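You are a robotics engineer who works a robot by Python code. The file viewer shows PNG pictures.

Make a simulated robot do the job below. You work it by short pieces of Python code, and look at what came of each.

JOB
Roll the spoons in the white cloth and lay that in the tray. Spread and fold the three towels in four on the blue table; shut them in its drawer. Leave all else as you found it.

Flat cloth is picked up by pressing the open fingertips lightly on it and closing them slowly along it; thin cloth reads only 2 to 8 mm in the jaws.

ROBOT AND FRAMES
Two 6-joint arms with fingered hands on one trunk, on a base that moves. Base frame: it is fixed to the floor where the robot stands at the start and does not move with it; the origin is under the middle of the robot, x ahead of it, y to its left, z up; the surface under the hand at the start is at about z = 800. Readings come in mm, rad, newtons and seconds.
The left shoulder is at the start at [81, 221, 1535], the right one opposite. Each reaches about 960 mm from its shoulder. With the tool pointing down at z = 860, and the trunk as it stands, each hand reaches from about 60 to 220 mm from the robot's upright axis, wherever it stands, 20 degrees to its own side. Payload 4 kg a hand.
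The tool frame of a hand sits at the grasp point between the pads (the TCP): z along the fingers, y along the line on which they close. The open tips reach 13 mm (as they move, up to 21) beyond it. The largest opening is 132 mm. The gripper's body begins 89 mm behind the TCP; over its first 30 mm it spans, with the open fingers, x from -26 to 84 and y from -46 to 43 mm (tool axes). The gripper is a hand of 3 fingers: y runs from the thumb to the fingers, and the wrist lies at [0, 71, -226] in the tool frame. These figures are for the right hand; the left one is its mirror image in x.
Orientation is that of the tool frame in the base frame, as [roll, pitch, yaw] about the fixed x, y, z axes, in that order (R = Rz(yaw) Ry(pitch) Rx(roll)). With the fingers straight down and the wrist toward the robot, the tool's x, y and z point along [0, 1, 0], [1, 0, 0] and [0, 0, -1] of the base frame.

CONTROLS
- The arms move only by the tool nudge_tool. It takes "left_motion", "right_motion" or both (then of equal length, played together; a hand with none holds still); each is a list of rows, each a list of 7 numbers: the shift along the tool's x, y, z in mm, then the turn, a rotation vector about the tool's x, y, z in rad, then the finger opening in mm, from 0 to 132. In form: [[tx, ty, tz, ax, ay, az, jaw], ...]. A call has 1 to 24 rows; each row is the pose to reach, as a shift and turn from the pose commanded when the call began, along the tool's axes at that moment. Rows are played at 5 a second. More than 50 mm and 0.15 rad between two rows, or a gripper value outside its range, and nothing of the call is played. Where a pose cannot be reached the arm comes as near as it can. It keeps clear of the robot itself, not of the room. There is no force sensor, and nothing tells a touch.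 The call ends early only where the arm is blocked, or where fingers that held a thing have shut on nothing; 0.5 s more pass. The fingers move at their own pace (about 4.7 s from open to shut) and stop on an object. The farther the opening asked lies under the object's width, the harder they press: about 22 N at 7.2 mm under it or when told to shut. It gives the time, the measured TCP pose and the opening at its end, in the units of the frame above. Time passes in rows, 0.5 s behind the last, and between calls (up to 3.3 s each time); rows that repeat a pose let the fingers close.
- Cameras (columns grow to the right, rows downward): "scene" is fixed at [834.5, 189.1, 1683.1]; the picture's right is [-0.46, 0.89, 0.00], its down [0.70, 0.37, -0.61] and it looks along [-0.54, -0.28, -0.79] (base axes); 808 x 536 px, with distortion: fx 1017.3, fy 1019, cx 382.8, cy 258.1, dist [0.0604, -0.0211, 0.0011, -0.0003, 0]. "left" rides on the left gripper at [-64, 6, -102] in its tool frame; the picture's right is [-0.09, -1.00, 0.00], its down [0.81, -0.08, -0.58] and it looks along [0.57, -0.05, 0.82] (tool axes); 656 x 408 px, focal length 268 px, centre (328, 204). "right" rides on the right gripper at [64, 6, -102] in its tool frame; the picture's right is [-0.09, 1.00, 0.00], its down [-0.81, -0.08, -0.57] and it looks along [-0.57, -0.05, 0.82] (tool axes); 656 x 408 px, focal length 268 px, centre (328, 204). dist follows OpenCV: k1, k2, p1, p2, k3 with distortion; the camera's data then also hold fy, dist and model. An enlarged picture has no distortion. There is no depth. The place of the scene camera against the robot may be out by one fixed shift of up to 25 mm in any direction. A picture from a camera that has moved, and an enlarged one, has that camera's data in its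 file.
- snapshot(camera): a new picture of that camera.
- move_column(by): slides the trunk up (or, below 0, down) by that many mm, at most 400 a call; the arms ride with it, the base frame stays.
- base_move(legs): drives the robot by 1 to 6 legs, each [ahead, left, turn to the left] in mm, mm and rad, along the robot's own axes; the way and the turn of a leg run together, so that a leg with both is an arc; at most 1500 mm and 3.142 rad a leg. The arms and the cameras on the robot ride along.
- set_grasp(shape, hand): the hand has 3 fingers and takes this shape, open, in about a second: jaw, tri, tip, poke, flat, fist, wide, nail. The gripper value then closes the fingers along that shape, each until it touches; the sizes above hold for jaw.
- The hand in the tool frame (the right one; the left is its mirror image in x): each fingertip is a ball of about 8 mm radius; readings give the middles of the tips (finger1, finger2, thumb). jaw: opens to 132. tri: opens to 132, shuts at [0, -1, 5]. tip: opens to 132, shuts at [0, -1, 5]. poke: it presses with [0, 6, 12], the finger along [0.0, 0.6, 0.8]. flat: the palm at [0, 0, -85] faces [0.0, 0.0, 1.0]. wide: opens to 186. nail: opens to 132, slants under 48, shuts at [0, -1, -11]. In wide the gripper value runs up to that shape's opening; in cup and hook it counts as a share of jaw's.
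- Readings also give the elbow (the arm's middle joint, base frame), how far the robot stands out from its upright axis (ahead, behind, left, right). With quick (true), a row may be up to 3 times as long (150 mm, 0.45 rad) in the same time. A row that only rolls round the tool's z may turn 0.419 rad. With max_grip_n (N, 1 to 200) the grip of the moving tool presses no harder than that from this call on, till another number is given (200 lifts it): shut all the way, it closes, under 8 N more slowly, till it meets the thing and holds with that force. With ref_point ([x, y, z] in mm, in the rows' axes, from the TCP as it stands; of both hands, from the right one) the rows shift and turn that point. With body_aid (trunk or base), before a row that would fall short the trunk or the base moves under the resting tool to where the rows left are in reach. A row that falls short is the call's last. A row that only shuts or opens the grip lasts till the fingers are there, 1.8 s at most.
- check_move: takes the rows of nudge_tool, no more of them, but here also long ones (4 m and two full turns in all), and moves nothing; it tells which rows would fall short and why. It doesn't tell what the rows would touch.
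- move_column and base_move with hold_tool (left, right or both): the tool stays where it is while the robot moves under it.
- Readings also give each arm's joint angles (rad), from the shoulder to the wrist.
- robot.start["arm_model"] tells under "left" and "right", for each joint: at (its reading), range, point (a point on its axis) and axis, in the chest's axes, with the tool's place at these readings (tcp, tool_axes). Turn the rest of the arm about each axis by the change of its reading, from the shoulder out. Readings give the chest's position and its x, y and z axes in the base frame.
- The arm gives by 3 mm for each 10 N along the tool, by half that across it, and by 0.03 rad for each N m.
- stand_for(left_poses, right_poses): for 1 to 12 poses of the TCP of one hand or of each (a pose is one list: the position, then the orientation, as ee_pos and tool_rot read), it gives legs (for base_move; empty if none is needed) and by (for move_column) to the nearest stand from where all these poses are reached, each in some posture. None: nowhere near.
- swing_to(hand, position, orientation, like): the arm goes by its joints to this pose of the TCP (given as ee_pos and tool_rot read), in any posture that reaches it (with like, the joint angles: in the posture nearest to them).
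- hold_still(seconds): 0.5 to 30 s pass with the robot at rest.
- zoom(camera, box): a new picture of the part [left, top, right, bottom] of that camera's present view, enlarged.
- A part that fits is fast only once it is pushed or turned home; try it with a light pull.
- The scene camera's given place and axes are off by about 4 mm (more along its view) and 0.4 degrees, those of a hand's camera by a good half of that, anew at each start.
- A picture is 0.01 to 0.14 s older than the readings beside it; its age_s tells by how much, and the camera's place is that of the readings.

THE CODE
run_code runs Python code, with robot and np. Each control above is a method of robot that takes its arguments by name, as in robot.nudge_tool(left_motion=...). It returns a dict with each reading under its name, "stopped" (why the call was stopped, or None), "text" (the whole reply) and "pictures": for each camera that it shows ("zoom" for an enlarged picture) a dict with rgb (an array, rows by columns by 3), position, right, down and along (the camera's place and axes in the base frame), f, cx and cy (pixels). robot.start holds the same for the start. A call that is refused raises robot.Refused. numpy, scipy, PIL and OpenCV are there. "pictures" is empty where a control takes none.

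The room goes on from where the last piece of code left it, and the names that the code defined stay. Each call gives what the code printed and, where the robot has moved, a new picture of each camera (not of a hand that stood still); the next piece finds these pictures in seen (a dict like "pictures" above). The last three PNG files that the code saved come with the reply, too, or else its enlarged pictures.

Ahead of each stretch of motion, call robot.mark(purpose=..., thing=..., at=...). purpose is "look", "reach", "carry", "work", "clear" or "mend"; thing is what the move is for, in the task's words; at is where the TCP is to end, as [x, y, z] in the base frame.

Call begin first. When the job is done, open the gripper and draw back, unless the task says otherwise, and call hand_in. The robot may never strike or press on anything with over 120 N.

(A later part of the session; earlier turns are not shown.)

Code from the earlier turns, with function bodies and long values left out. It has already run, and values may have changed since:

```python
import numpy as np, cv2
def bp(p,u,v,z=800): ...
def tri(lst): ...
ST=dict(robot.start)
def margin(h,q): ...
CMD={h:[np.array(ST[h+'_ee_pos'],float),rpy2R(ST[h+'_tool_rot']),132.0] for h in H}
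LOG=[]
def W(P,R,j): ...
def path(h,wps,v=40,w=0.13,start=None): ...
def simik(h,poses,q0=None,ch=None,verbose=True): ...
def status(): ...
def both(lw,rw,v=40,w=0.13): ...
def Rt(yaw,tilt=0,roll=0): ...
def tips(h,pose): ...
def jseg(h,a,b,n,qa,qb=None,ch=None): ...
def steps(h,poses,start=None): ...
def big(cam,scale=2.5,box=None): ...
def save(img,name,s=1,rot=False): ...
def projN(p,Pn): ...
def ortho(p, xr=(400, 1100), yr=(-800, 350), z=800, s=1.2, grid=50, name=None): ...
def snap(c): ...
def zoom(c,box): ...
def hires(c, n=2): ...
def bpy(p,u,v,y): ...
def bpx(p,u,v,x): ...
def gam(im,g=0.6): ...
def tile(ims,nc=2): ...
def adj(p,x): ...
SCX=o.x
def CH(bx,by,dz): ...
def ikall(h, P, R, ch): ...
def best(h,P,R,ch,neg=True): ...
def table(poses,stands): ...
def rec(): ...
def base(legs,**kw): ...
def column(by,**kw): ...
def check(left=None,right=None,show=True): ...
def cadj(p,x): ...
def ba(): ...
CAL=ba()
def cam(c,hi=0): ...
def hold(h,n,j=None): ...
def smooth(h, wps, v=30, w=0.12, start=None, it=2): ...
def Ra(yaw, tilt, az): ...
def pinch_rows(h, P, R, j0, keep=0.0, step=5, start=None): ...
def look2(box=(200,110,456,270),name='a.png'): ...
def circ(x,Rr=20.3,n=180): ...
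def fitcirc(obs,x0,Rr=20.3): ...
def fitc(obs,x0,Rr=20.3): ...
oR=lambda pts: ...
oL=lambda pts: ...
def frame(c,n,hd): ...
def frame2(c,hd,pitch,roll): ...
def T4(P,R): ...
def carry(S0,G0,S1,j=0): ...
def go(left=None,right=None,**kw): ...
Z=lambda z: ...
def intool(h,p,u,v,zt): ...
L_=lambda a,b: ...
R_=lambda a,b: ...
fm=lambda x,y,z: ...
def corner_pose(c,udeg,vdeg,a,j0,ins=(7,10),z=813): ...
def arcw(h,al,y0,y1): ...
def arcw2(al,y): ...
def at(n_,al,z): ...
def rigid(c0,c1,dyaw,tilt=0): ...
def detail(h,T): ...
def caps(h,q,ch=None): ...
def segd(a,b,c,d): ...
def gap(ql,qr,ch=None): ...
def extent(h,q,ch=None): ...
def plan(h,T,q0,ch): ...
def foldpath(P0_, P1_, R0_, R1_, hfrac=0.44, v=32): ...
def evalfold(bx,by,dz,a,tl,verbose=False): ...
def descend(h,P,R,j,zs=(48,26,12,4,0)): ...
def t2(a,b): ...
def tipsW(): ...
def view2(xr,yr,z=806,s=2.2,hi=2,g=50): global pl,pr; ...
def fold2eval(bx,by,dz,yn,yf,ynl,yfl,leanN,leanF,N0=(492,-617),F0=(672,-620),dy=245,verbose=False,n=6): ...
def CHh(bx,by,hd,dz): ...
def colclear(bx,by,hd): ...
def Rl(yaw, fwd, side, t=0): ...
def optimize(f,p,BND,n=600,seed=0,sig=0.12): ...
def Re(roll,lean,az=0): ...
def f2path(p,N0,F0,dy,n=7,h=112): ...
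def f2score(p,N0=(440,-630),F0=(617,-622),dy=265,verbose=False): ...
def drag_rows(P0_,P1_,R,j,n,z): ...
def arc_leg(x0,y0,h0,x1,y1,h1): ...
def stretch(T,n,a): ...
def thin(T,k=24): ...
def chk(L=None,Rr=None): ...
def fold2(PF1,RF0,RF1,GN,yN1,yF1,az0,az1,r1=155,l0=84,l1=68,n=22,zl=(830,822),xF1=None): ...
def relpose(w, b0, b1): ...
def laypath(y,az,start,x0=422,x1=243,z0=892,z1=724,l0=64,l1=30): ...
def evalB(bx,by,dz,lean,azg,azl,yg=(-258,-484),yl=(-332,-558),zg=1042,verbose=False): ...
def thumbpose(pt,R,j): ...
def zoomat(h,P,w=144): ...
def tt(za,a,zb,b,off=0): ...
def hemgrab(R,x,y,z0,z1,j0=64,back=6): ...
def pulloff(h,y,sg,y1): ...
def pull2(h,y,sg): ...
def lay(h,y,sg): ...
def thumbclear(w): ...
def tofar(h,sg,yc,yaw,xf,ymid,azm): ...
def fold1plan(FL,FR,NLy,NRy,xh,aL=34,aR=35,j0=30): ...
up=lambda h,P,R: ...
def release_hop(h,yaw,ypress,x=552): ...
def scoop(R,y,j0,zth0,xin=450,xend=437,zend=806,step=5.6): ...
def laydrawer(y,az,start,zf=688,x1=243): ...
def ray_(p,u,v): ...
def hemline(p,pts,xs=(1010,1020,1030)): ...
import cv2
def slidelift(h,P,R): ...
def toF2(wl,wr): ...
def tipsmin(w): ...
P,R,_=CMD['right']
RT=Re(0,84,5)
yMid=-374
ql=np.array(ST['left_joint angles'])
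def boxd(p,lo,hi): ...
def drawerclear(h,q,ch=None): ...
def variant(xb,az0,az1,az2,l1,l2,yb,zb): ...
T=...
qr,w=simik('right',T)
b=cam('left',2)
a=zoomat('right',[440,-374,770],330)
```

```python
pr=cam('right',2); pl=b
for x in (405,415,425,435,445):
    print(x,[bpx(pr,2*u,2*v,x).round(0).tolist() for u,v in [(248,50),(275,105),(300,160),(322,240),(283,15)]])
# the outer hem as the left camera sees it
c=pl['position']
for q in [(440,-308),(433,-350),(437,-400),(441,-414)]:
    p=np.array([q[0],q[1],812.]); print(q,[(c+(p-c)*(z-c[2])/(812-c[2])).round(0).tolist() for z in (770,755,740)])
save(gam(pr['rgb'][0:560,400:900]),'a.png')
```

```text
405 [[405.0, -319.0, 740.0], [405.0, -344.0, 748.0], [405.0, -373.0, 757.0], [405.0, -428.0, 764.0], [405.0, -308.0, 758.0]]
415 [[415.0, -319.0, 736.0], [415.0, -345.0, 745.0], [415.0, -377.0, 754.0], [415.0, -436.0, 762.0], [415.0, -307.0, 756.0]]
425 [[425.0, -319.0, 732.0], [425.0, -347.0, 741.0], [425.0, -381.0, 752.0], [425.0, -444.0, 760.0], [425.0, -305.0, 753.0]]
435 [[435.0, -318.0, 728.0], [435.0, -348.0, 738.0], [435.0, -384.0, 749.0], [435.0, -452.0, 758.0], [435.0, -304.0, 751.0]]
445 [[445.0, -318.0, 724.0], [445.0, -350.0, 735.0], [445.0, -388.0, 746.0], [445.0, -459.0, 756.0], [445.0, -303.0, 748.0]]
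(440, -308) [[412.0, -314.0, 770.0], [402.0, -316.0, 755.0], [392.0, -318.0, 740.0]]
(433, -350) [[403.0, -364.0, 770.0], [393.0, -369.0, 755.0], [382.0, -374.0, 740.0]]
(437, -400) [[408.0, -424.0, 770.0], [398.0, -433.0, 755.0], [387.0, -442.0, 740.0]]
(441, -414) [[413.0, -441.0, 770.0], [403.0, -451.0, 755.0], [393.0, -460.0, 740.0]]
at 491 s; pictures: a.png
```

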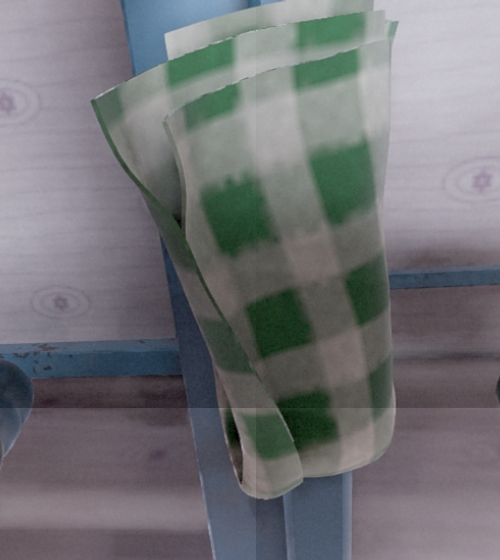

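```python
SC=scoop(RT,yMid,108,714,xin=456)
app=[W([400,yMid-1,776.5],RT,108),W([428,yMid,776.5],RT,108),W([450,yMid,776.5],RT,108)]
Rr=app+SC
L=smooth('left',[W([620,-295,950],Re(-122,22,-8),44),W([680,-185,972],Re(-60,55,-12),44),W([722,-82,975],Re(0,88,-14),44)],v=36,w=0.145,it=1)
print(len(L),len(Rr))
n=max(len(L),len(Rr)); L=stretch(L,n,CMD['left']) if len(L)<n else L; Rr=Rr+[Rr[-1]]*(n-len(Rr))
print(check(L,Rr)); ql,_=simik('left',L,verbose=False); qr,_=simik('right',Rr,verbose=False); print([round(gap(a_,b_)[0]) for a_,b_ in zip(ql,qr)]); print(min(extent('right',q)[0][1] for q in qr), min(extent('left',q)[0][2] for q in ql))
chk(L,Rr)
```

```text
25 25
left n 25 err 0.0 0.000 margin 0.17 maxstep 0.12 q [0.26, -0.1, 0.0, 2.14, 0.2, -1.23, -0.24]
right n 25 err 0.0 0.000 margin 0.50 maxstep 0.22 q [-0.69, -0.59, 0.0, 2.05, -0.36, -0.76, 0.53]
True
[159, 143, 134, 135, 142, 147, 147, 151, 157, 163, 168, 174, 179, 184, 189, 193, 200, 206, 212, 217, 220, 223, 225, 226, 226]
-634.4872457337926 873.8178629824549
every row is in reach
at 491 s; pictures: scene
```

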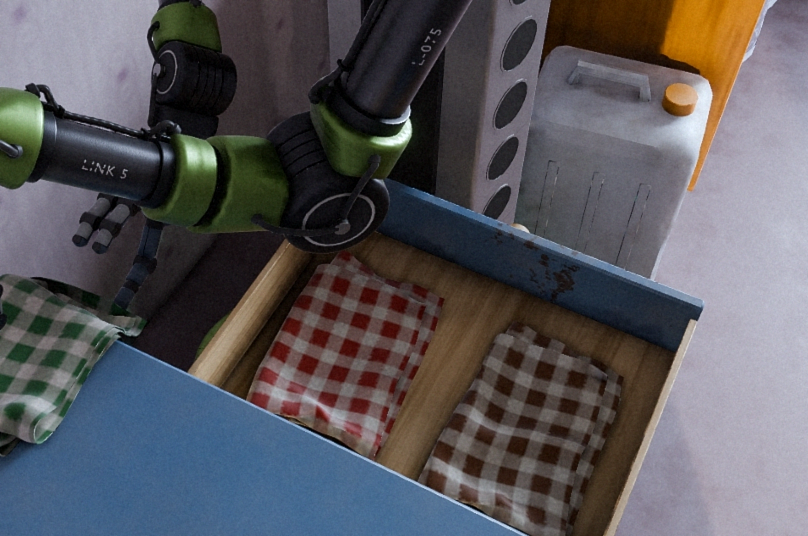

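```python
robot.mark(purpose='reach',thing='green towel',at=Rr[-1][0].tolist())
r=go(L,Rr,max_grip_n=22); tipsW()
sc=zoom('scene',[0,200,260,480]); save(gam(sc['rgb']),'b.png')
```

```text
left n 25 err 0.0 0.000 margin 0.17 maxstep 0.12 q [0.26, -0.1, 0.0, 2.14, 0.2, -1.23, -0.24]
right n 25 err 0.0 0.000 margin 0.50 maxstep 0.22 q [-0.69, -0.59, 0.0, 2.05, -0.36, -0.76, 0.53]
left [722.4 -83.8 975. ] cmd [722. -82. 975.] dang 0.002 open 42.9 q [0.251, -0.105, 0.0, 2.149, 0.197, -1.227, -0.234]
right [ 433.8 -373.9  806.4] cmd [ 433.92 -374.    806.  ] dang 0.004 open 0.0 q [-0.696, -0.6, 0.0, 2.053, -0.374, -0.75, 0.545]
t 498.5 base [59.6, -227.0, -0.244] chest [54.5, -226.8, 1308.3]
left 42.9 [[-13.0, 30.0, 4.5], [11.5, 30.2, 5.5], [-0.6, -31.3, 3.8]] [[724.7, -97.7, 1004.8], [731.6, -74.2, 1005.0], [724.9, -85.1, 943.6]]
right 0.0 [[12.5, 7.7, 6.0], [-12.4, 7.2, 5.9], [0.0, -11.6, 4.9]] [[439.4, -360.8, 813.4], [441.5, -385.6, 813.0], [437.5, -373.6, 794.4]]
at 499 s; pictures: scene, right, left, b.png
```

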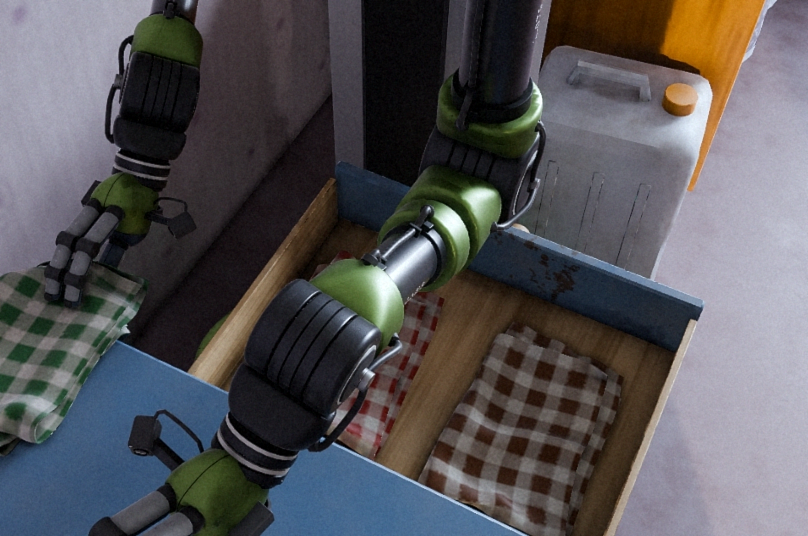

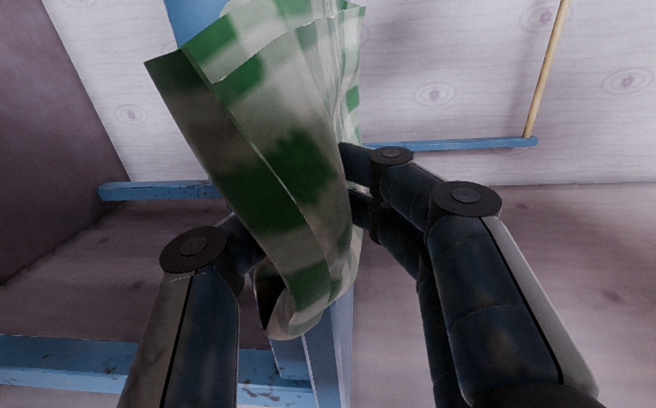

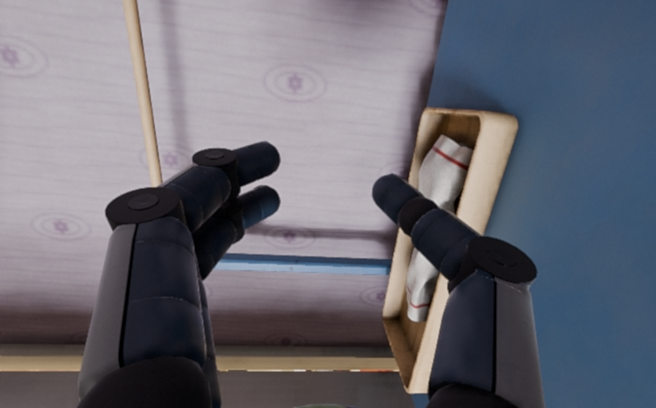

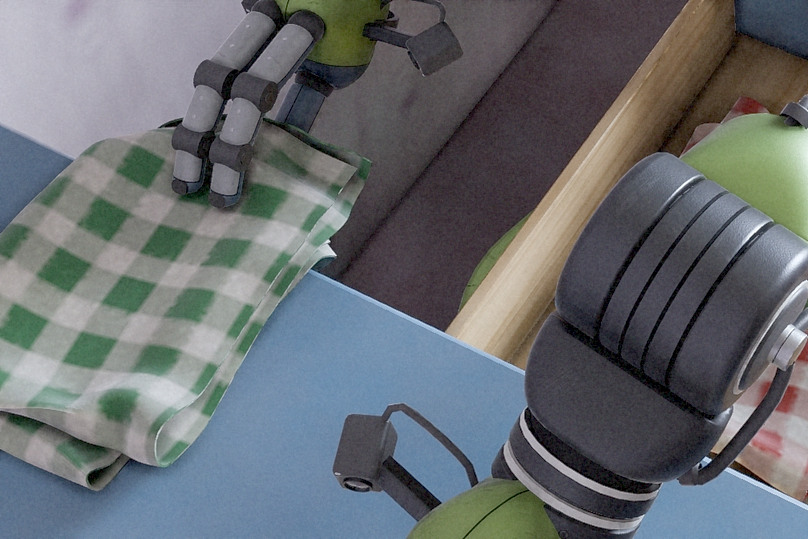

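```python
T=smooth('right',[W([440,yMid,850],RT,0),W([470,yMid+3,930],RT,0),W([505,yMid+8,1010],RT,0)],v=24,w=0.1)
robot.mark(purpose='carry',thing='green towel',at=T[-1][0].tolist())
r=go(None,T); tipsW()
sc=zoom('scene',[0,100,300,480]); save(gam(sc['rgb']),'b.png')
```

```text
right n 10 err 0.0 0.000 margin 0.08 maxstep 0.08 q [-0.58, -0.3, 0.0, 2.48, -0.17, -1.43, 0.21]
left [722.4 -83.3 975. ] cmd [722. -82. 975.] dang 0.003 open 42.9 q [0.253, -0.105, 0.0, 2.15, 0.199, -1.229, -0.234]
right [ 504.5 -366.2 1010.3] cmd [ 505. -366. 1010.] dang 0.003 open 0.0 q [-0.588, -0.314, 0.0, 2.492, -0.18, -1.426, 0.209]
t 501.3 base [59.6, -227.0, -0.244] chest [55.0, -226.6, 1308.3]
left 42.9 [[-13.0, 30.0, 4.5], [11.5, 30.2, 5.5], [-0.6, -31.3, 3.8]] [[724.7, -97.2, 1004.8], [731.5, -73.7, 1005.0], [724.9, -84.6, 943.6]]
right 0.0 [[12.5, 7.7, 6.0], [-11.9, 5.6, 6.9], [0.0, -11.6, 4.9]] [[510.1, -353.1, 1017.3], [513.0, -377.4, 1015.2], [508.2, -365.9, 998.3]]
at 501 s; pictures: scene, right, b.png
```

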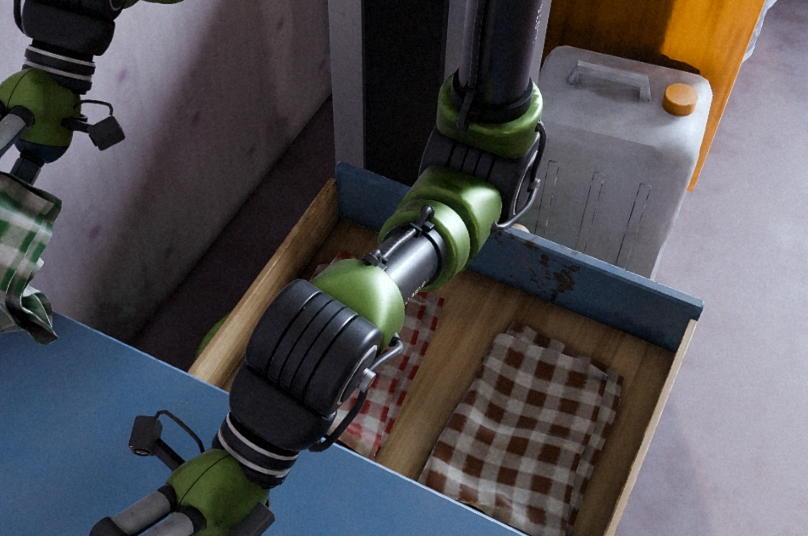

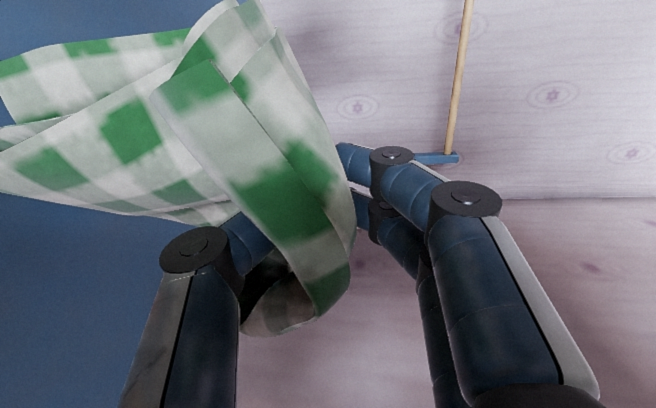

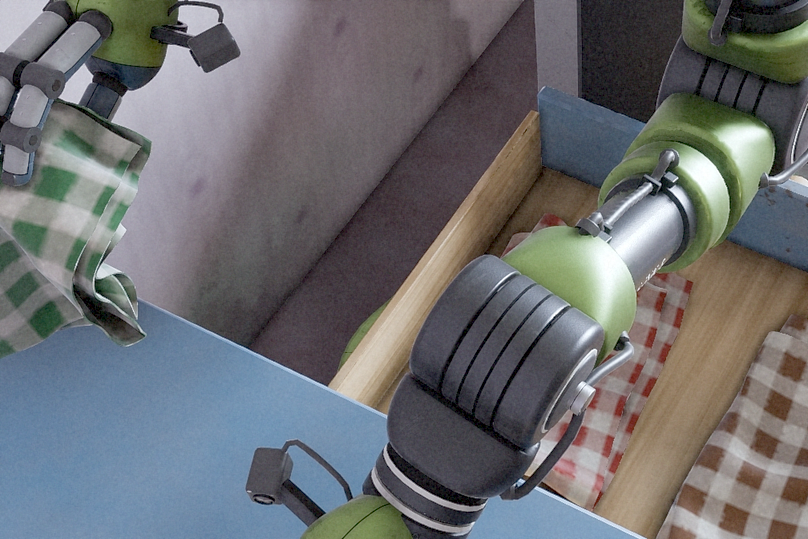

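```python
bx=ST['robot x, y, heading']; B2=(-66,-106,0)
wr=relpose(CMD['right'],bx,B2); print(wr[0],np.degrees(np.arctan2(wr[1][1,2],wr[1][0,2])))
ch=CHh(-66,-106,0,-226.3)
T=laydrawer(-132,5,wr,zf=700,x1=247)
qr,w=simik('right',T,ch=ch); print(min(drawerclear('right',q,ch) for q in qr), min(gap(np.array(ST['left_joint angles']),q,ch)[0] for q in qr))
# the red packet's outline and height, from the scene camera
sc=adj(cam('scene'),SCX) if False else None
print([l for l in [t for t in LOG if 't: 268.4' in t][0].split('\n') if l.startswith(('right_tool','robot x','right_joint a'))])
print([np.round(w_[0]).tolist() for w_ in T])
```

```text
[ 399.79 -133.28 1010.  ] 18.980170201192085
right n 19 err 0.0 0.000 margin 0.10 maxstep 0.11 q [-0.8, -0.31, 0.0, 2.06, 0.12, -1.88, 0.74]
(np.float64(-16.0), 'thumb') 174.94010440174804
['right_tool_rot: [2.616, 0.003, 1.676]', 'right_joint angles: [-0.822, -0.323, 0.0, 2.056, 0.115, -1.864, 0.744]', 'robot x, y, heading: [-68.4, -105.7, -0.002]']
[[403.0, -133.0, 1002.0], [406.0, -132.0, 993.0], [407.0, -132.0, 981.0], [405.0, -132.0, 964.0], [401.0, -132.0, 946.0], [397.0, -132.0, 927.0], [393.0, -132.0, 910.0], [388.0, -132.0, 893.0], [380.0, -132.0, 877.0], [370.0, -132.0, 861.0], [360.0, -132.0, 845.0], [348.0, -132.0, 830.0], [335.0, -132.0, 814.0], [320.0, -132.0, 798.0], [305.0, -132.0, 782.0], [291.0, -132.0, 768.0], [277.0, -132.0, 755.0], [263.0, -132.0, 744.0], [250.0, -132.0, 733.0]]
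at 501 s; pictures: none, as the robot has not moved
```

```python
robot.mark(purpose='carry',thing='green towel',at=[250,-132,733])
r=base([arc_leg(bx[0],bx[1],bx[2],*B2)])
CMD['left'][2]=44; CMD['right'][2]=0
T=laydrawer(-132,5,CMD['right'],zf=700,x1=247)
r=go(None,T); tipsW()
sc=zoom('scene',[200,180,500,480]); save(gam(sc['rgb']),'b.png')
```

```text
base None [-71.4, -100.8, -0.0]
right n 19 err 0.0 0.000 margin 0.11 maxstep 0.09 q [-0.78, -0.3, 0.0, 2.05, 0.12, -1.89, 0.72]
left [543.6 197.  974.8] cmd [543.9 196.8 974.6] dang 0.000 open 42.9 q [0.251, -0.105, 0.0, 2.15, 0.197, -1.229, -0.234]
right [ 250.  -131.9  733.2] cmd [ 250. -132.  733.] dang 0.007 open 0.0 q [-0.785, -0.307, 0.0, 2.061, 0.12, -1.88, 0.731]
t 508.2 base [-71.3, -100.8, -0.0] chest [-69.3, -104.2, 1308.3]
left 42.9 [[-13.0, 30.0, 4.5], [11.5, 30.2, 5.5], [-0.6, -31.3, 3.8]] [[549.2, 184.1, 1004.6], [550.1, 208.6, 1004.8], [546.3, 196.3, 943.4]]
right 0.0 [[12.5, 7.7, 6.0], [-12.0, 5.8, 4.9], [0.0, -11.6, 4.9]] [[258.6, -118.6, 731.9], [258.4, -143.2, 731.8], [242.4, -132.5, 723.1]]
at 508 s; pictures: scene, right, left, b.png
```

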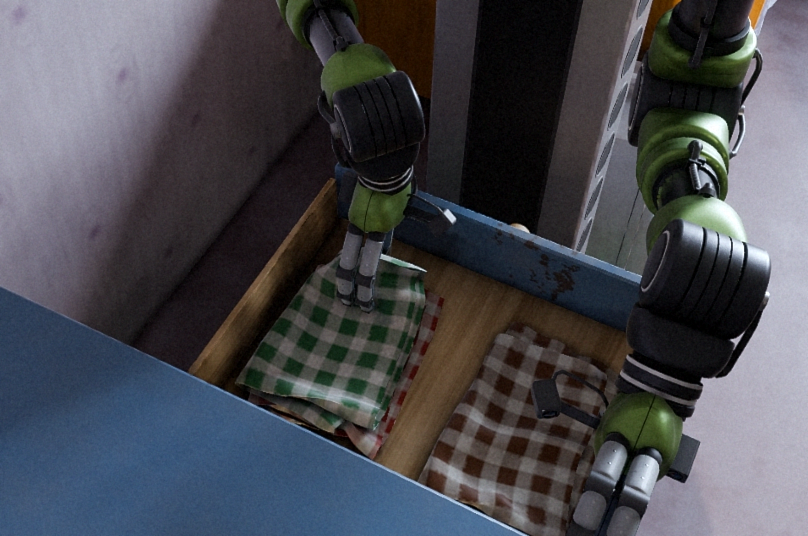

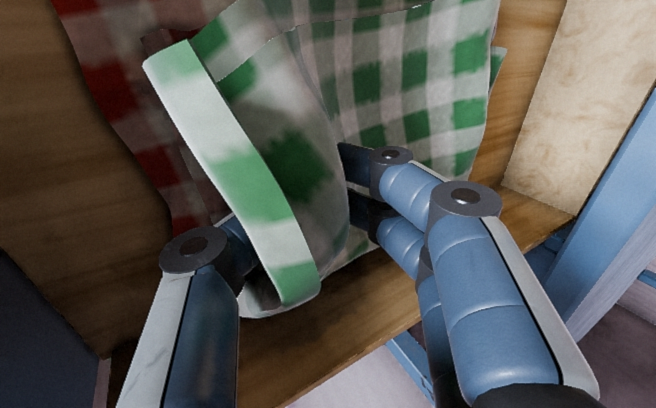

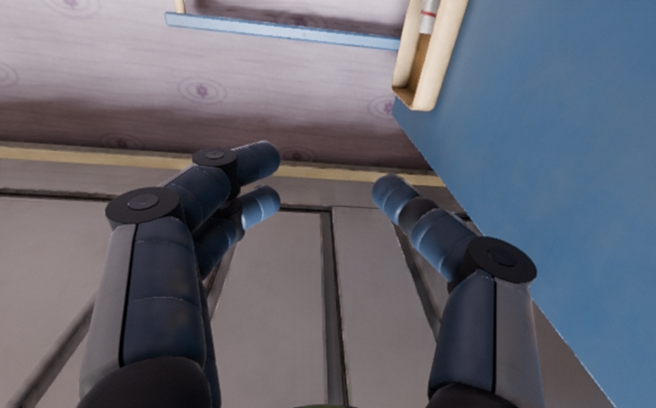

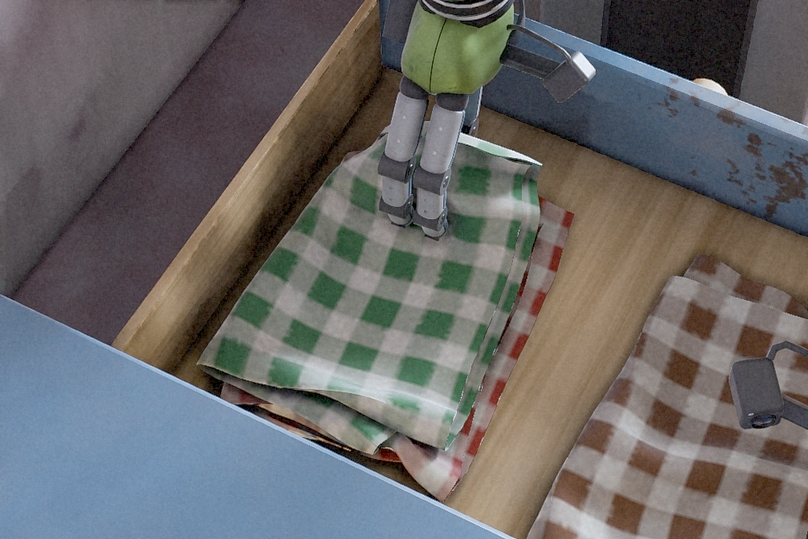

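```python
y=-132; Rd=Re(0,30,5)
T=[W([250,y,731],Rd,0)]+[W([251-j*0.12,y,718.5+(j/2+8.5)*0.5],Rd,j) for j in np.arange(6,91,6)]
T2=smooth('right',[W([236,y,772],Re(0,31,5),90),W([246,y,830],Re(0,42,5),90),W([275,y+10,890],Re(0,52,5),84)],v=26,start=T[-1])
def knuckle(w): return (w[0]+w[1]@np.array([0,-(w[2]*0.25+55),-35])).round(0).tolist()
print([knuckle(w) for w in T[-2:]+T2]); print(len(T+T2),check(None,T+T2))
robot.mark(purpose='clear',thing='green towel',at=T2[-1][0].tolist())
r=go(None,T+T2)
sc=zoom('scene',[200,180,660,536]); save(gam(sc['rgb']),'b.png')
```

```text
[[158.0, -139.0, 736.0], [156.0, -139.0, 737.0], [154.0, -139.0, 750.0], [154.0, -139.0, 763.0], [156.0, -139.0, 776.0], [161.0, -139.0, 790.0], [168.0, -138.0, 805.0], [177.0, -135.0, 820.0], [189.0, -132.0, 836.0], [201.0, -128.0, 852.0]]
right n 24 err 0.0 0.000 margin 0.03 maxstep 0.05 q [-0.96, -0.31, 0.0, 2.43, -0.17, -1.97, 0.79]
24 True
right n 24 err 0.0 0.000 margin 0.03 maxstep 0.05 q [-0.96, -0.31, 0.0, 2.43, -0.17, -1.97, 0.79]
left [543.5 197.  974.8] cmd [543.9 196.8 974.6] dang 0.001 open 42.9 q [0.251, -0.105, 0.0, 2.15, 0.197, -1.229, -0.234]
right [ 274.8 -121.5  890.5] cmd [ 275. -122.  890.] dang 0.003 open 84.5 q [-0.972, -0.312, 0.0, 2.431, -0.175, -1.979, 0.805]
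t 513.9 base [-71.3, -100.8, -0.0] chest [-69.3, -104.2, 1308.3]
at 514 s; pictures: scene, right, b.png
```

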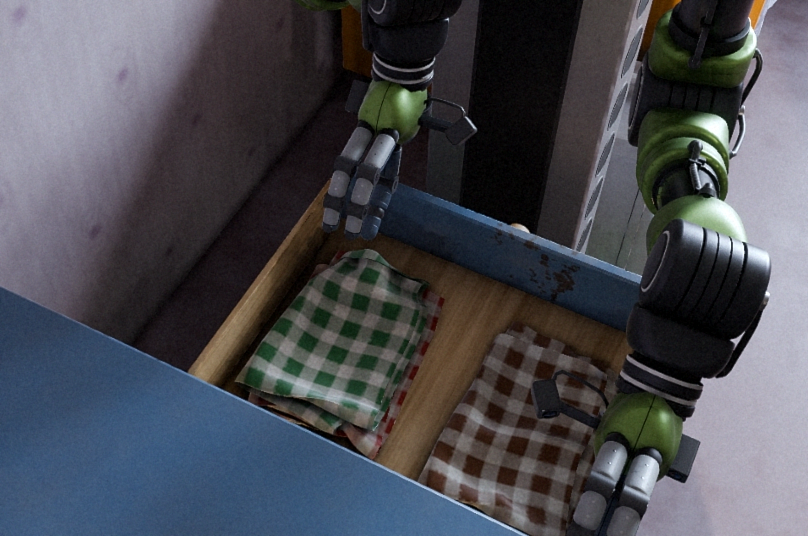

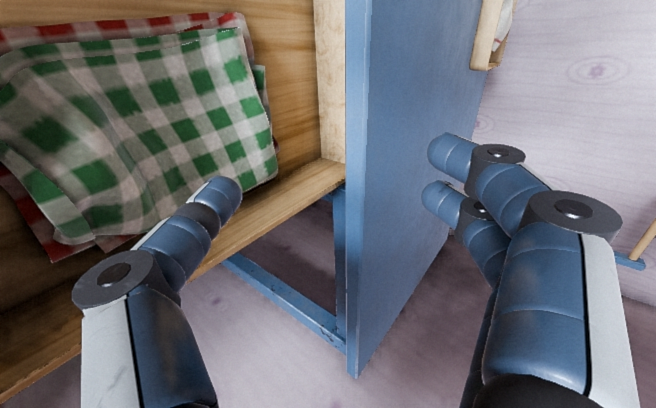

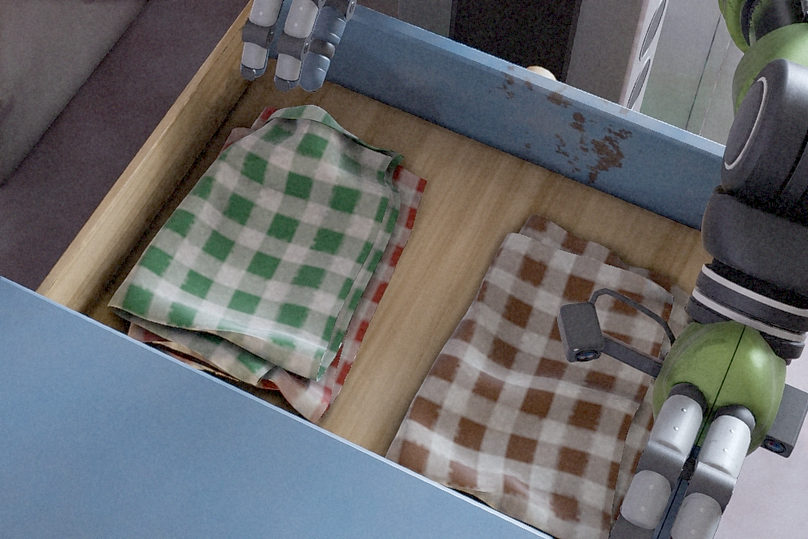

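```python
zs=zoom('scene',[290,220,460,340]); zr=zoom('right',[0,30,300,270])
save(gam(zs['rgb']),'a.png'); save(gam(zr['rgb']),'b.png'); print(zs['rgb'].shape,zr['rgb'].shape)
```

```text
(539, 808, 3) (408, 656, 3)
at 514 s; pictures: a.png, b.png
```

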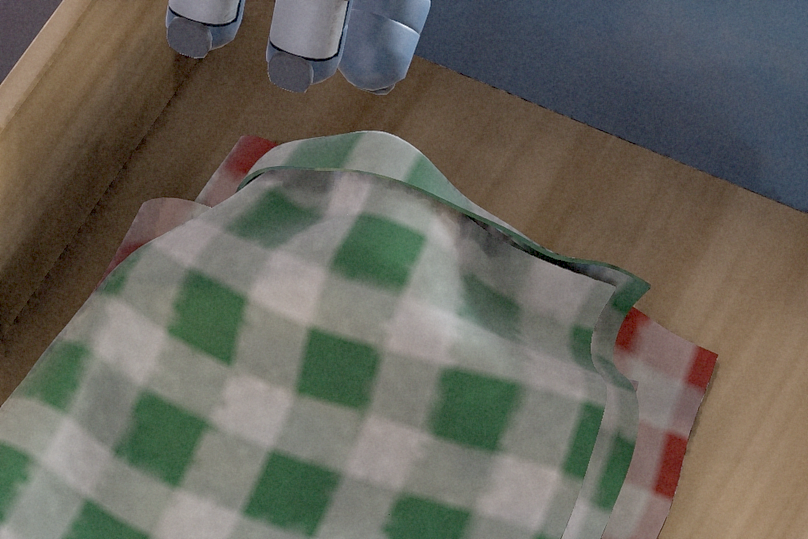

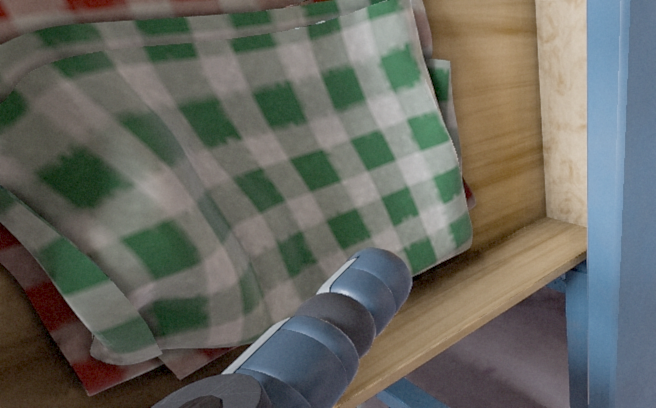

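```python
zsa=adj(zs,SCX); zra=cadj(zr,CAL['right'])
for a_,b_ in [((275,215),(178,316)),((378,250),(160,248)),((492,308),(75,180)),((582,345),(8,105)),((208,315),(245,285)),((338,368),(228,232)),((478,405),(150,135)),((162,437),(293,250)),((293,490),(258,188)),((248,136),(90,394))]:
    X,res=tri([(zsa,*a_),(zra,*b_)]); print(a_,b_,X.round(0),np.round(res,1))
```

```text
(275, 215) (178, 316) [ 218. -171.  720.] [0.8 0.8]
(378, 250) (160, 248) [ 222. -138.  731.] [1.3 1.3]
(492, 308) (75, 180) [ 212. -111.  711.] [0.8 0.8]
(582, 345) (8, 105) [207. -86. 706.] [2. 2.]
(208, 315) (245, 285) [ 248. -174.  711.] [1.5 1.5]
(338, 368) (228, 232) [ 249. -140.  716.] [3.3 3.3]
(478, 405) (150, 135) [ 240. -100.  710.] [1.1 1.1]
(162, 437) (293, 250) [ 279. -170.  698.] [1.6 1.6]
(293, 490) (258, 188) [ 275. -135.  694.] [1.3 1.3]
(248, 136) (90, 394) [ 179. -202.  692.] [0.1 0.1]
at 514 s; pictures: none, as the robot has not moved
```

```python
for t in LOG:
    d=dict(l.split(': ',1) for l in t.split('\n') if ': ' in l)
    try: tt_=float(d['t'])
    except: continue
    zl_=eval(d['left_ee_pos'])[2]; zr_=eval(d['right_ee_pos'])[2]
    if (zl_<790 or zr_<790) and tt_<200: print(tt_,d['left_ee_pos'],d['left_tool_rot'],d['left_opening'],'|',d['right_ee_pos'],d['right_tool_rot'],d['right_opening'],d['robot x, y, heading'],d['chest position'])
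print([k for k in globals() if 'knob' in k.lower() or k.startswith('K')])
```

```text
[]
at 514 s; pictures: none, as the robot has not moved
```

```python
p0=robot.start['pictures']['scene']; save(gam(p0['rgb']),'a.png')
pr=cam('right',2); save(gam(pr['rgb']),'b.png')
zk=zoom('scene',[470,190,590,270]); save(gam(zk['rgb']),'c.png')
```

```text
at 514 s; pictures: a.png, b.png, c.png
```

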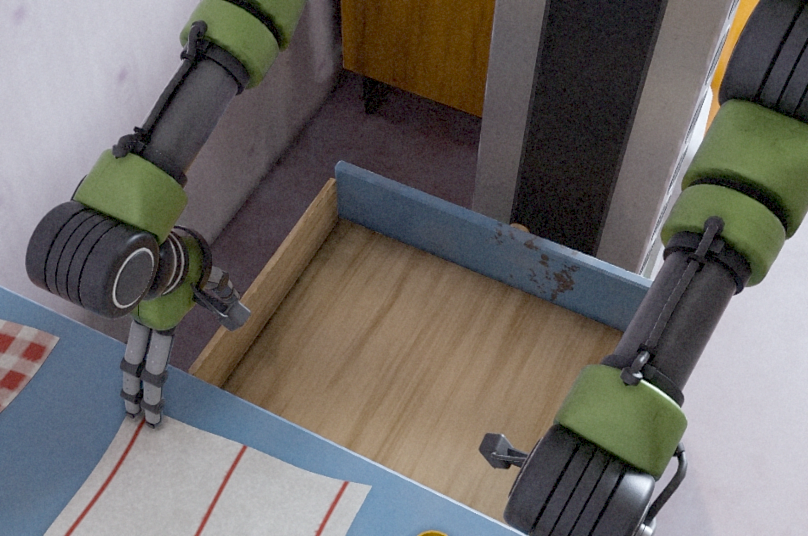

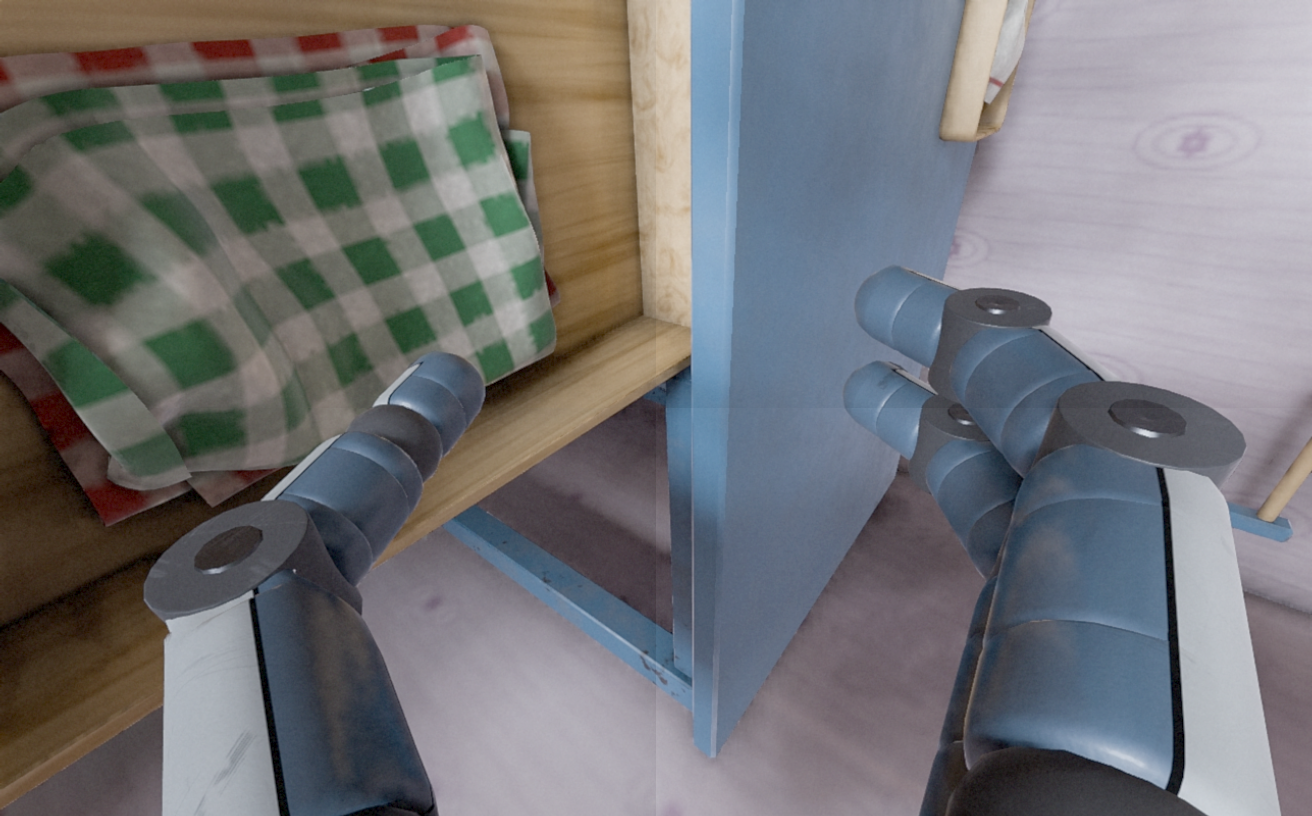

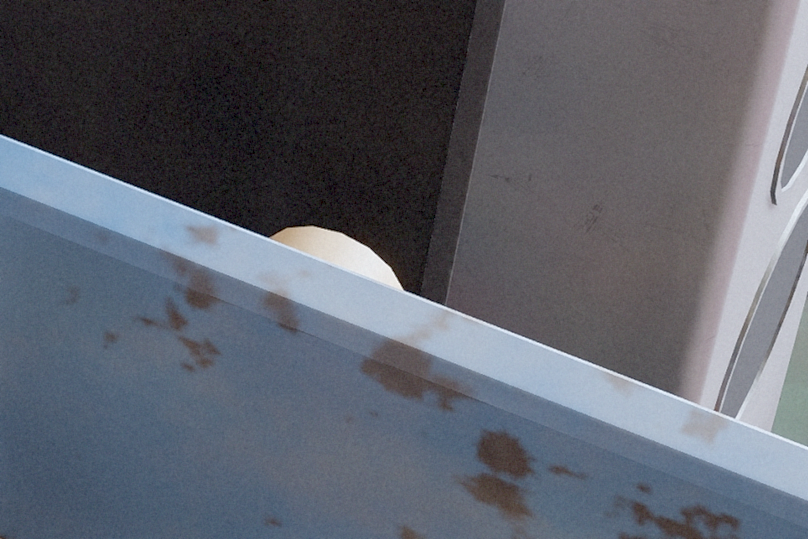

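```python
z1=zoom('scene',[300,145,420,225]); save(gam(z1['rgb']),'a.png')
pl=cam('left',2); save(gam(pl['rgb']),'b.png')
```

```text
at 514 s; pictures: a.png, b.png
```

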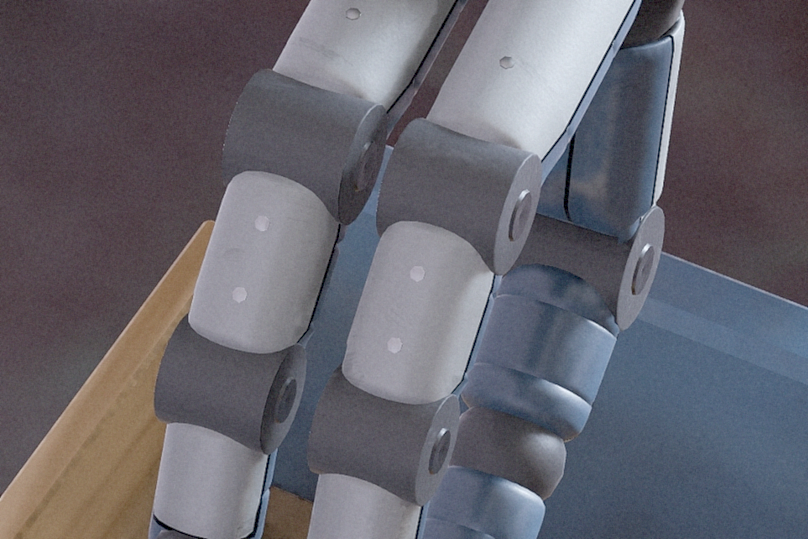

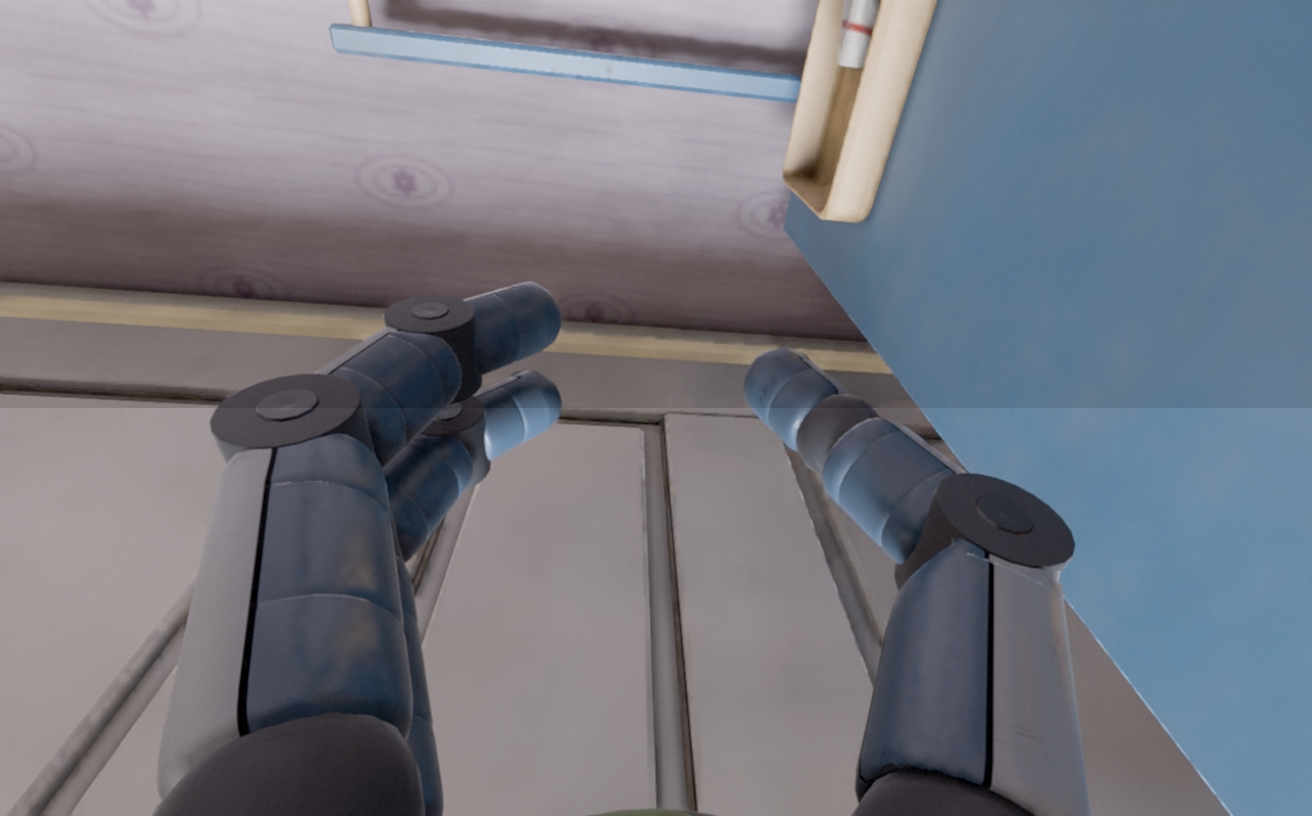

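```python
print(SCX)
crop=cv2.resize(gam(p0['rgb'])[145:235,310:400],None,fx=7,fy=7,interpolation=cv2.INTER_CUBIC); save(crop,'a.png')
z2=zoom('scene',[430,180,590,290]); save(gam(z2['rgb']),'b.png')
```

```text
[ -3.68   2.55 -17.59   0.    -0.    -0.  ]
at 514 s; pictures: a.png, b.png
```

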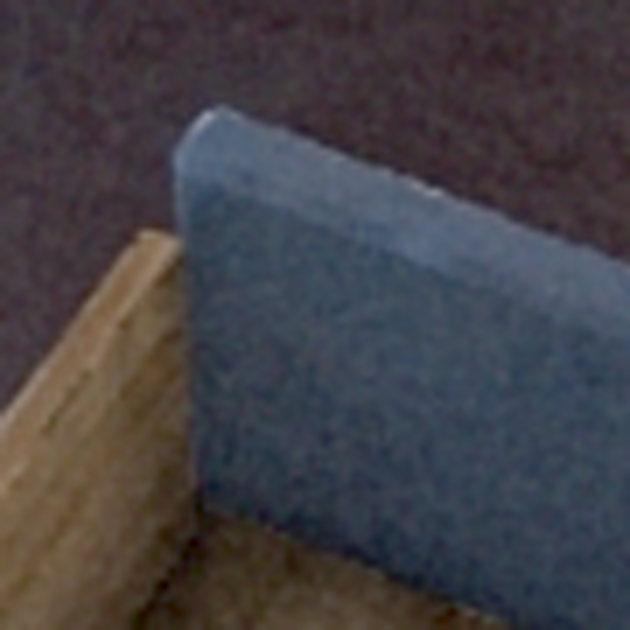

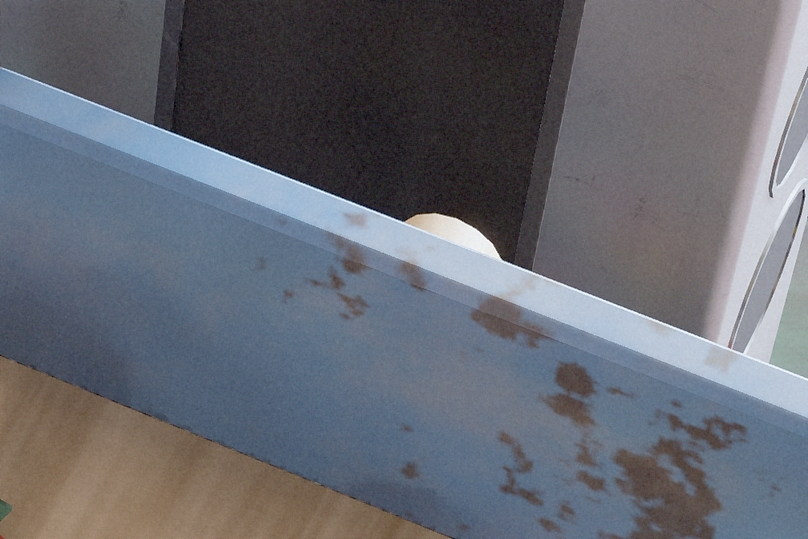

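```python
p0a=adj(p0,SCX); f=lambda u,v:(310+u/7-0.5,145+v/7-0.5)
fl=bp(p0a,*f(203,512),688); print('floor corner',fl)
for nm,uv in [('side top',(180,240)),('panel inner top',(183,178)),('panel inner top2',(600,320))]: print(nm,bpx(p0a,*f(*uv),fl[0]).round(1))
z2a=adj(z2,SCX); fl2=bp(z2a,230,448,688); print(fl2); it=bpx(z2a,200,205,fl2[0]); print('inner top',it, 'chamfer top',bpx(z2a,200,186,fl2[0]-4))
print('outer top',bp(z2a,200,143,it[2]+4))
for z in (725,735,745): print('knob',bp(z2a,452,222,z))
# table edge and underside from the right camera
print('top edge',bp(pr,738,200,800.5),'under edge',bpx(pr,692,200,452), 'back wall foot',bp(pr,640,250,688))
```

```text
floor corner [ 132.01 -231.08  688.  ]
side top [ 132.  -233.   759.2]
panel inner top [ 132.  -231.8  775.4]
panel inner top2 [ 132.  -152.8  781. ]
[129.6  -46.02 688.  ]
inner top [129.6  -60.64 772.99] chamfer top [125.6  -62.59 774.53]
outer top [115.67 -67.33 776.99]
knob [ 68.21 -17.54 725.  ]
knob [ 76.32 -15.32 735.  ]
knob [ 84.42 -13.09 745.  ]
top edge [ 457.73 -120.92  800.5 ] under edge [ 452.   -122.03  774.36] back wall foot [ 505.62 -173.34  688.  ]
at 514 s; pictures: none, as the robot has not moved
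```

```python
Rp=Re(0,5,3)
T=smooth('right',[W([245,-134,815],Re(0,24,4),48),W([221,-140,765],Rp,24)],v=24,w=0.11)+[W([220,-140,z],Rp,22) for z in (748,735,725,719,717)]
print(len(T),check(None,T),[knuckle(w) for w in T[-3:]])
chk(None,T)
# the push: which leans are reachable behind the knob?
for lean,az,x in [(25,0,45),(30,15,45),(35,25,45),(40,35,45)]:
    U=path('right',[W([205,-130,800],Re(0,10,5),10),W([60,-30,830],Re(0,lean*0.8,az),0),W([x,-15,722],Re(0,lean,az),0)],v=30,start=T[-1])
    qs,w=simik('right',T+U,verbose=False); c=caps('right',qs[-1]); print(lean,az,np.round(w,2),np.round(qs[-1],2),c['wrist'][0].round(0),c['elbow'][0].round(0),round(gap(np.array(ST['left_joint angles']),qs[-1])[0]))
```

```text
right n 14 err 88.8 0.393 margin 0.00 maxstep 0.08 q [-0.61, -0.15, 0.0, 1.9, 0.4, -2.01, 0.73]
BAD right [np.float64(88.78914848134276), np.float64(0.39348773895024397), np.float64(0.0), np.float64(0.08493882138002809)] [np.float64(17.029386365926403), np.float64(0.0977995067140828)]
14 False [[157.0, -143.0, 755.0], [157.0, -143.0, 749.0], [157.0, -143.0, 747.0]]
right hand would fall short: row 2, 3, 4, 5, 6, 7, 8, 9, 10, 11, 12, 13, 14 (row 2: joint 5 at its end (1 is at the shoulder); short by 14.0 mm and 0.105 rad; the last pose is in reach with the trunk moved by 100.0 mm; with body_aid the robot looks for a place from which the rows are in reach)
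25 0 [94.41  0.42  0.    0.13] [-1.55 -0.19  0.    1.94  0.27 -1.75  1.6 ] [ -4. -16. 961.] [  -8. -358.  933.] 11
30 15 [94.41  0.42  0.    0.14] [-1.61 -0.22  0.    1.96  0.18 -1.77  1.38] [-23. -30. 956.] [  -6. -372.  935.] 22
35 25 [94.41  0.42  0.    0.15] [-1.67 -0.27  0.    1.98  0.08 -1.74  1.24] [-38. -47. 949.] [  -1. -389.  937.] 38
40 35 [94.41  0.42  0.    0.15] [-1.71 -0.32  0.    2.    0.   -1.68  1.1 ] [-47. -70. 940.] [   4. -410.  941.] 60
at 514 s; pictures: scene
```

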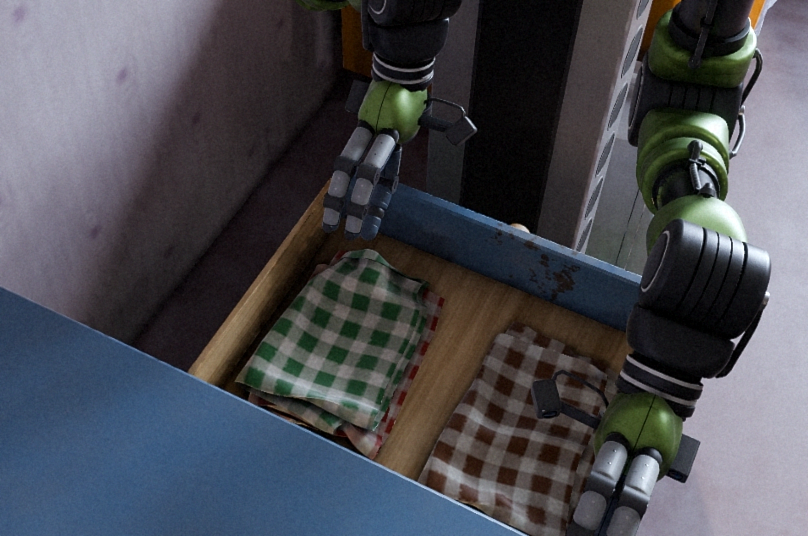

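```python
Rp=Re(0,30,4)
T=smooth('right',[W([243,-134,815],Re(0,38,4),72),W([233,-138,775],Rp,66)],v=24,w=0.11)+[W([233,-138,z],Rp,66) for z in (758,745,738,735.5)]
print(len(T),check(None,T),knuckle(T[-1]),(T[-1][0]+Rp@np.array([0,-41.5,4])).round(1),(T[-1][0]+Rp@np.array([0,-46,-89])).round(1))
chk(None,T)
U=smooth('right',[W([232,-136,775],Re(0,32,5),60),W([205,-125,826],Re(0,40,8),44),W([130,-100,826],Re(0,44,12),22),W([72,-90,800],Re(0,42,14),6),W([70,-88,730],Re(0,40,14),0)],v=26,w=0.11,start=T[-1])
def pushpose(x):
    return W([x,-88,np.interp(x,[70,300,400],[730,714,705])],Re(0,np.interp(x,[70,100,400],[40,42,90]),np.interp(x,[70,400],[14,4])),0)
V=[pushpose(x) for x in list(np.linspace(70,405,20)[1:])+[430,470]]
qs,w=simik('right',T+U+V); ql=np.array(ST['left_joint angles'])
print([round(gap(ql,q)[0]) for q in qs]); print([round(caps('right',q)['wrist'][0][0]) for q in qs]); print([round(margin('right',q),2) for q in qs]); print(min(extent('right',q)[0][1] for q in qs))
chk(None,T[-1:]+U+V[::3]+V[-1:])
```

```text
right n 10 err 0.0 0.000 margin 0.01 maxstep 0.05 q [-0.81, -0.34, 0.0, 2.09, 0.12, -1.88, 0.77]
10 True [154.0, -144.0, 730.0] [ 199.1 -140.4  711.3] [ 148.9 -143.9  789.6]
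every row is in reach
right n 46 err 0.0 0.000 margin 0.01 maxstep 0.11 q [-0.75, -0.05, 0.0, 1.26, -0.89, -0.67, 1.25]
[157, 159, 162, 166, 171, 177, 179, 176, 175, 175, 175, 170, 158, 145, 132, 118, 104, 92, 82, 76, 74, 77, 83, 93, 102, 103, 105, 105, 106, 106, 107, 109, 111, 114, 118, 123, 129, 136, 144, 153, 164, 175, 188, 200, 213, 232]
[131, 136, 141, 148, 157, 168, 168, 168, 168, 168, 163, 153, 138, 119, 98, 76, 54, 31, 11, -8, -24, -34, -38, -38, -36, -23, -12, -4, 3, 11, 20, 28, 37, 47, 57, 67, 78, 89, 101, 113, 126, 139, 153, 168, 193, 234]
[np.float64(0.03), np.float64(0.03), np.float64(0.03), np.float64(0.02), np.float64(0.02), np.float64(0.01), np.float64(0.06), np.float64(0.1), np.float64(0.12), np.float64(0.13), np.float64(0.09), np.float64(0.06), np.float64(0.05), np.float64(0.05), np.float64(0.06), np.float64(0.07), np.float64(0.09), np.float64(0.1), np.float64(0.11), np.float64(0.12), np.float64(0.14), np.float64(0.17), np.float64(0.17), np.float64(0.17), np.float64(0.18), np.float64(0.24), np.float64(0.29), np.float64(0.33), np.float64(0.36), np.float64(0.4), np.float64(0.44), np.float64(0.47), np.float64(0.51), np.float64(0.56), np.float64(0.6), np.float64(0.64), np.float64(0.68), np.float64(0.72), np.float64(0.76), np.float64(0.8), np.float64(0.84), np.float64(0.88), np.float64(0.92), np.float64(0.96), np.float64(1.02), np.float64(1.1)]
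-514.8799147785162
every row is in reach
at 514 s; pictures: scene
```

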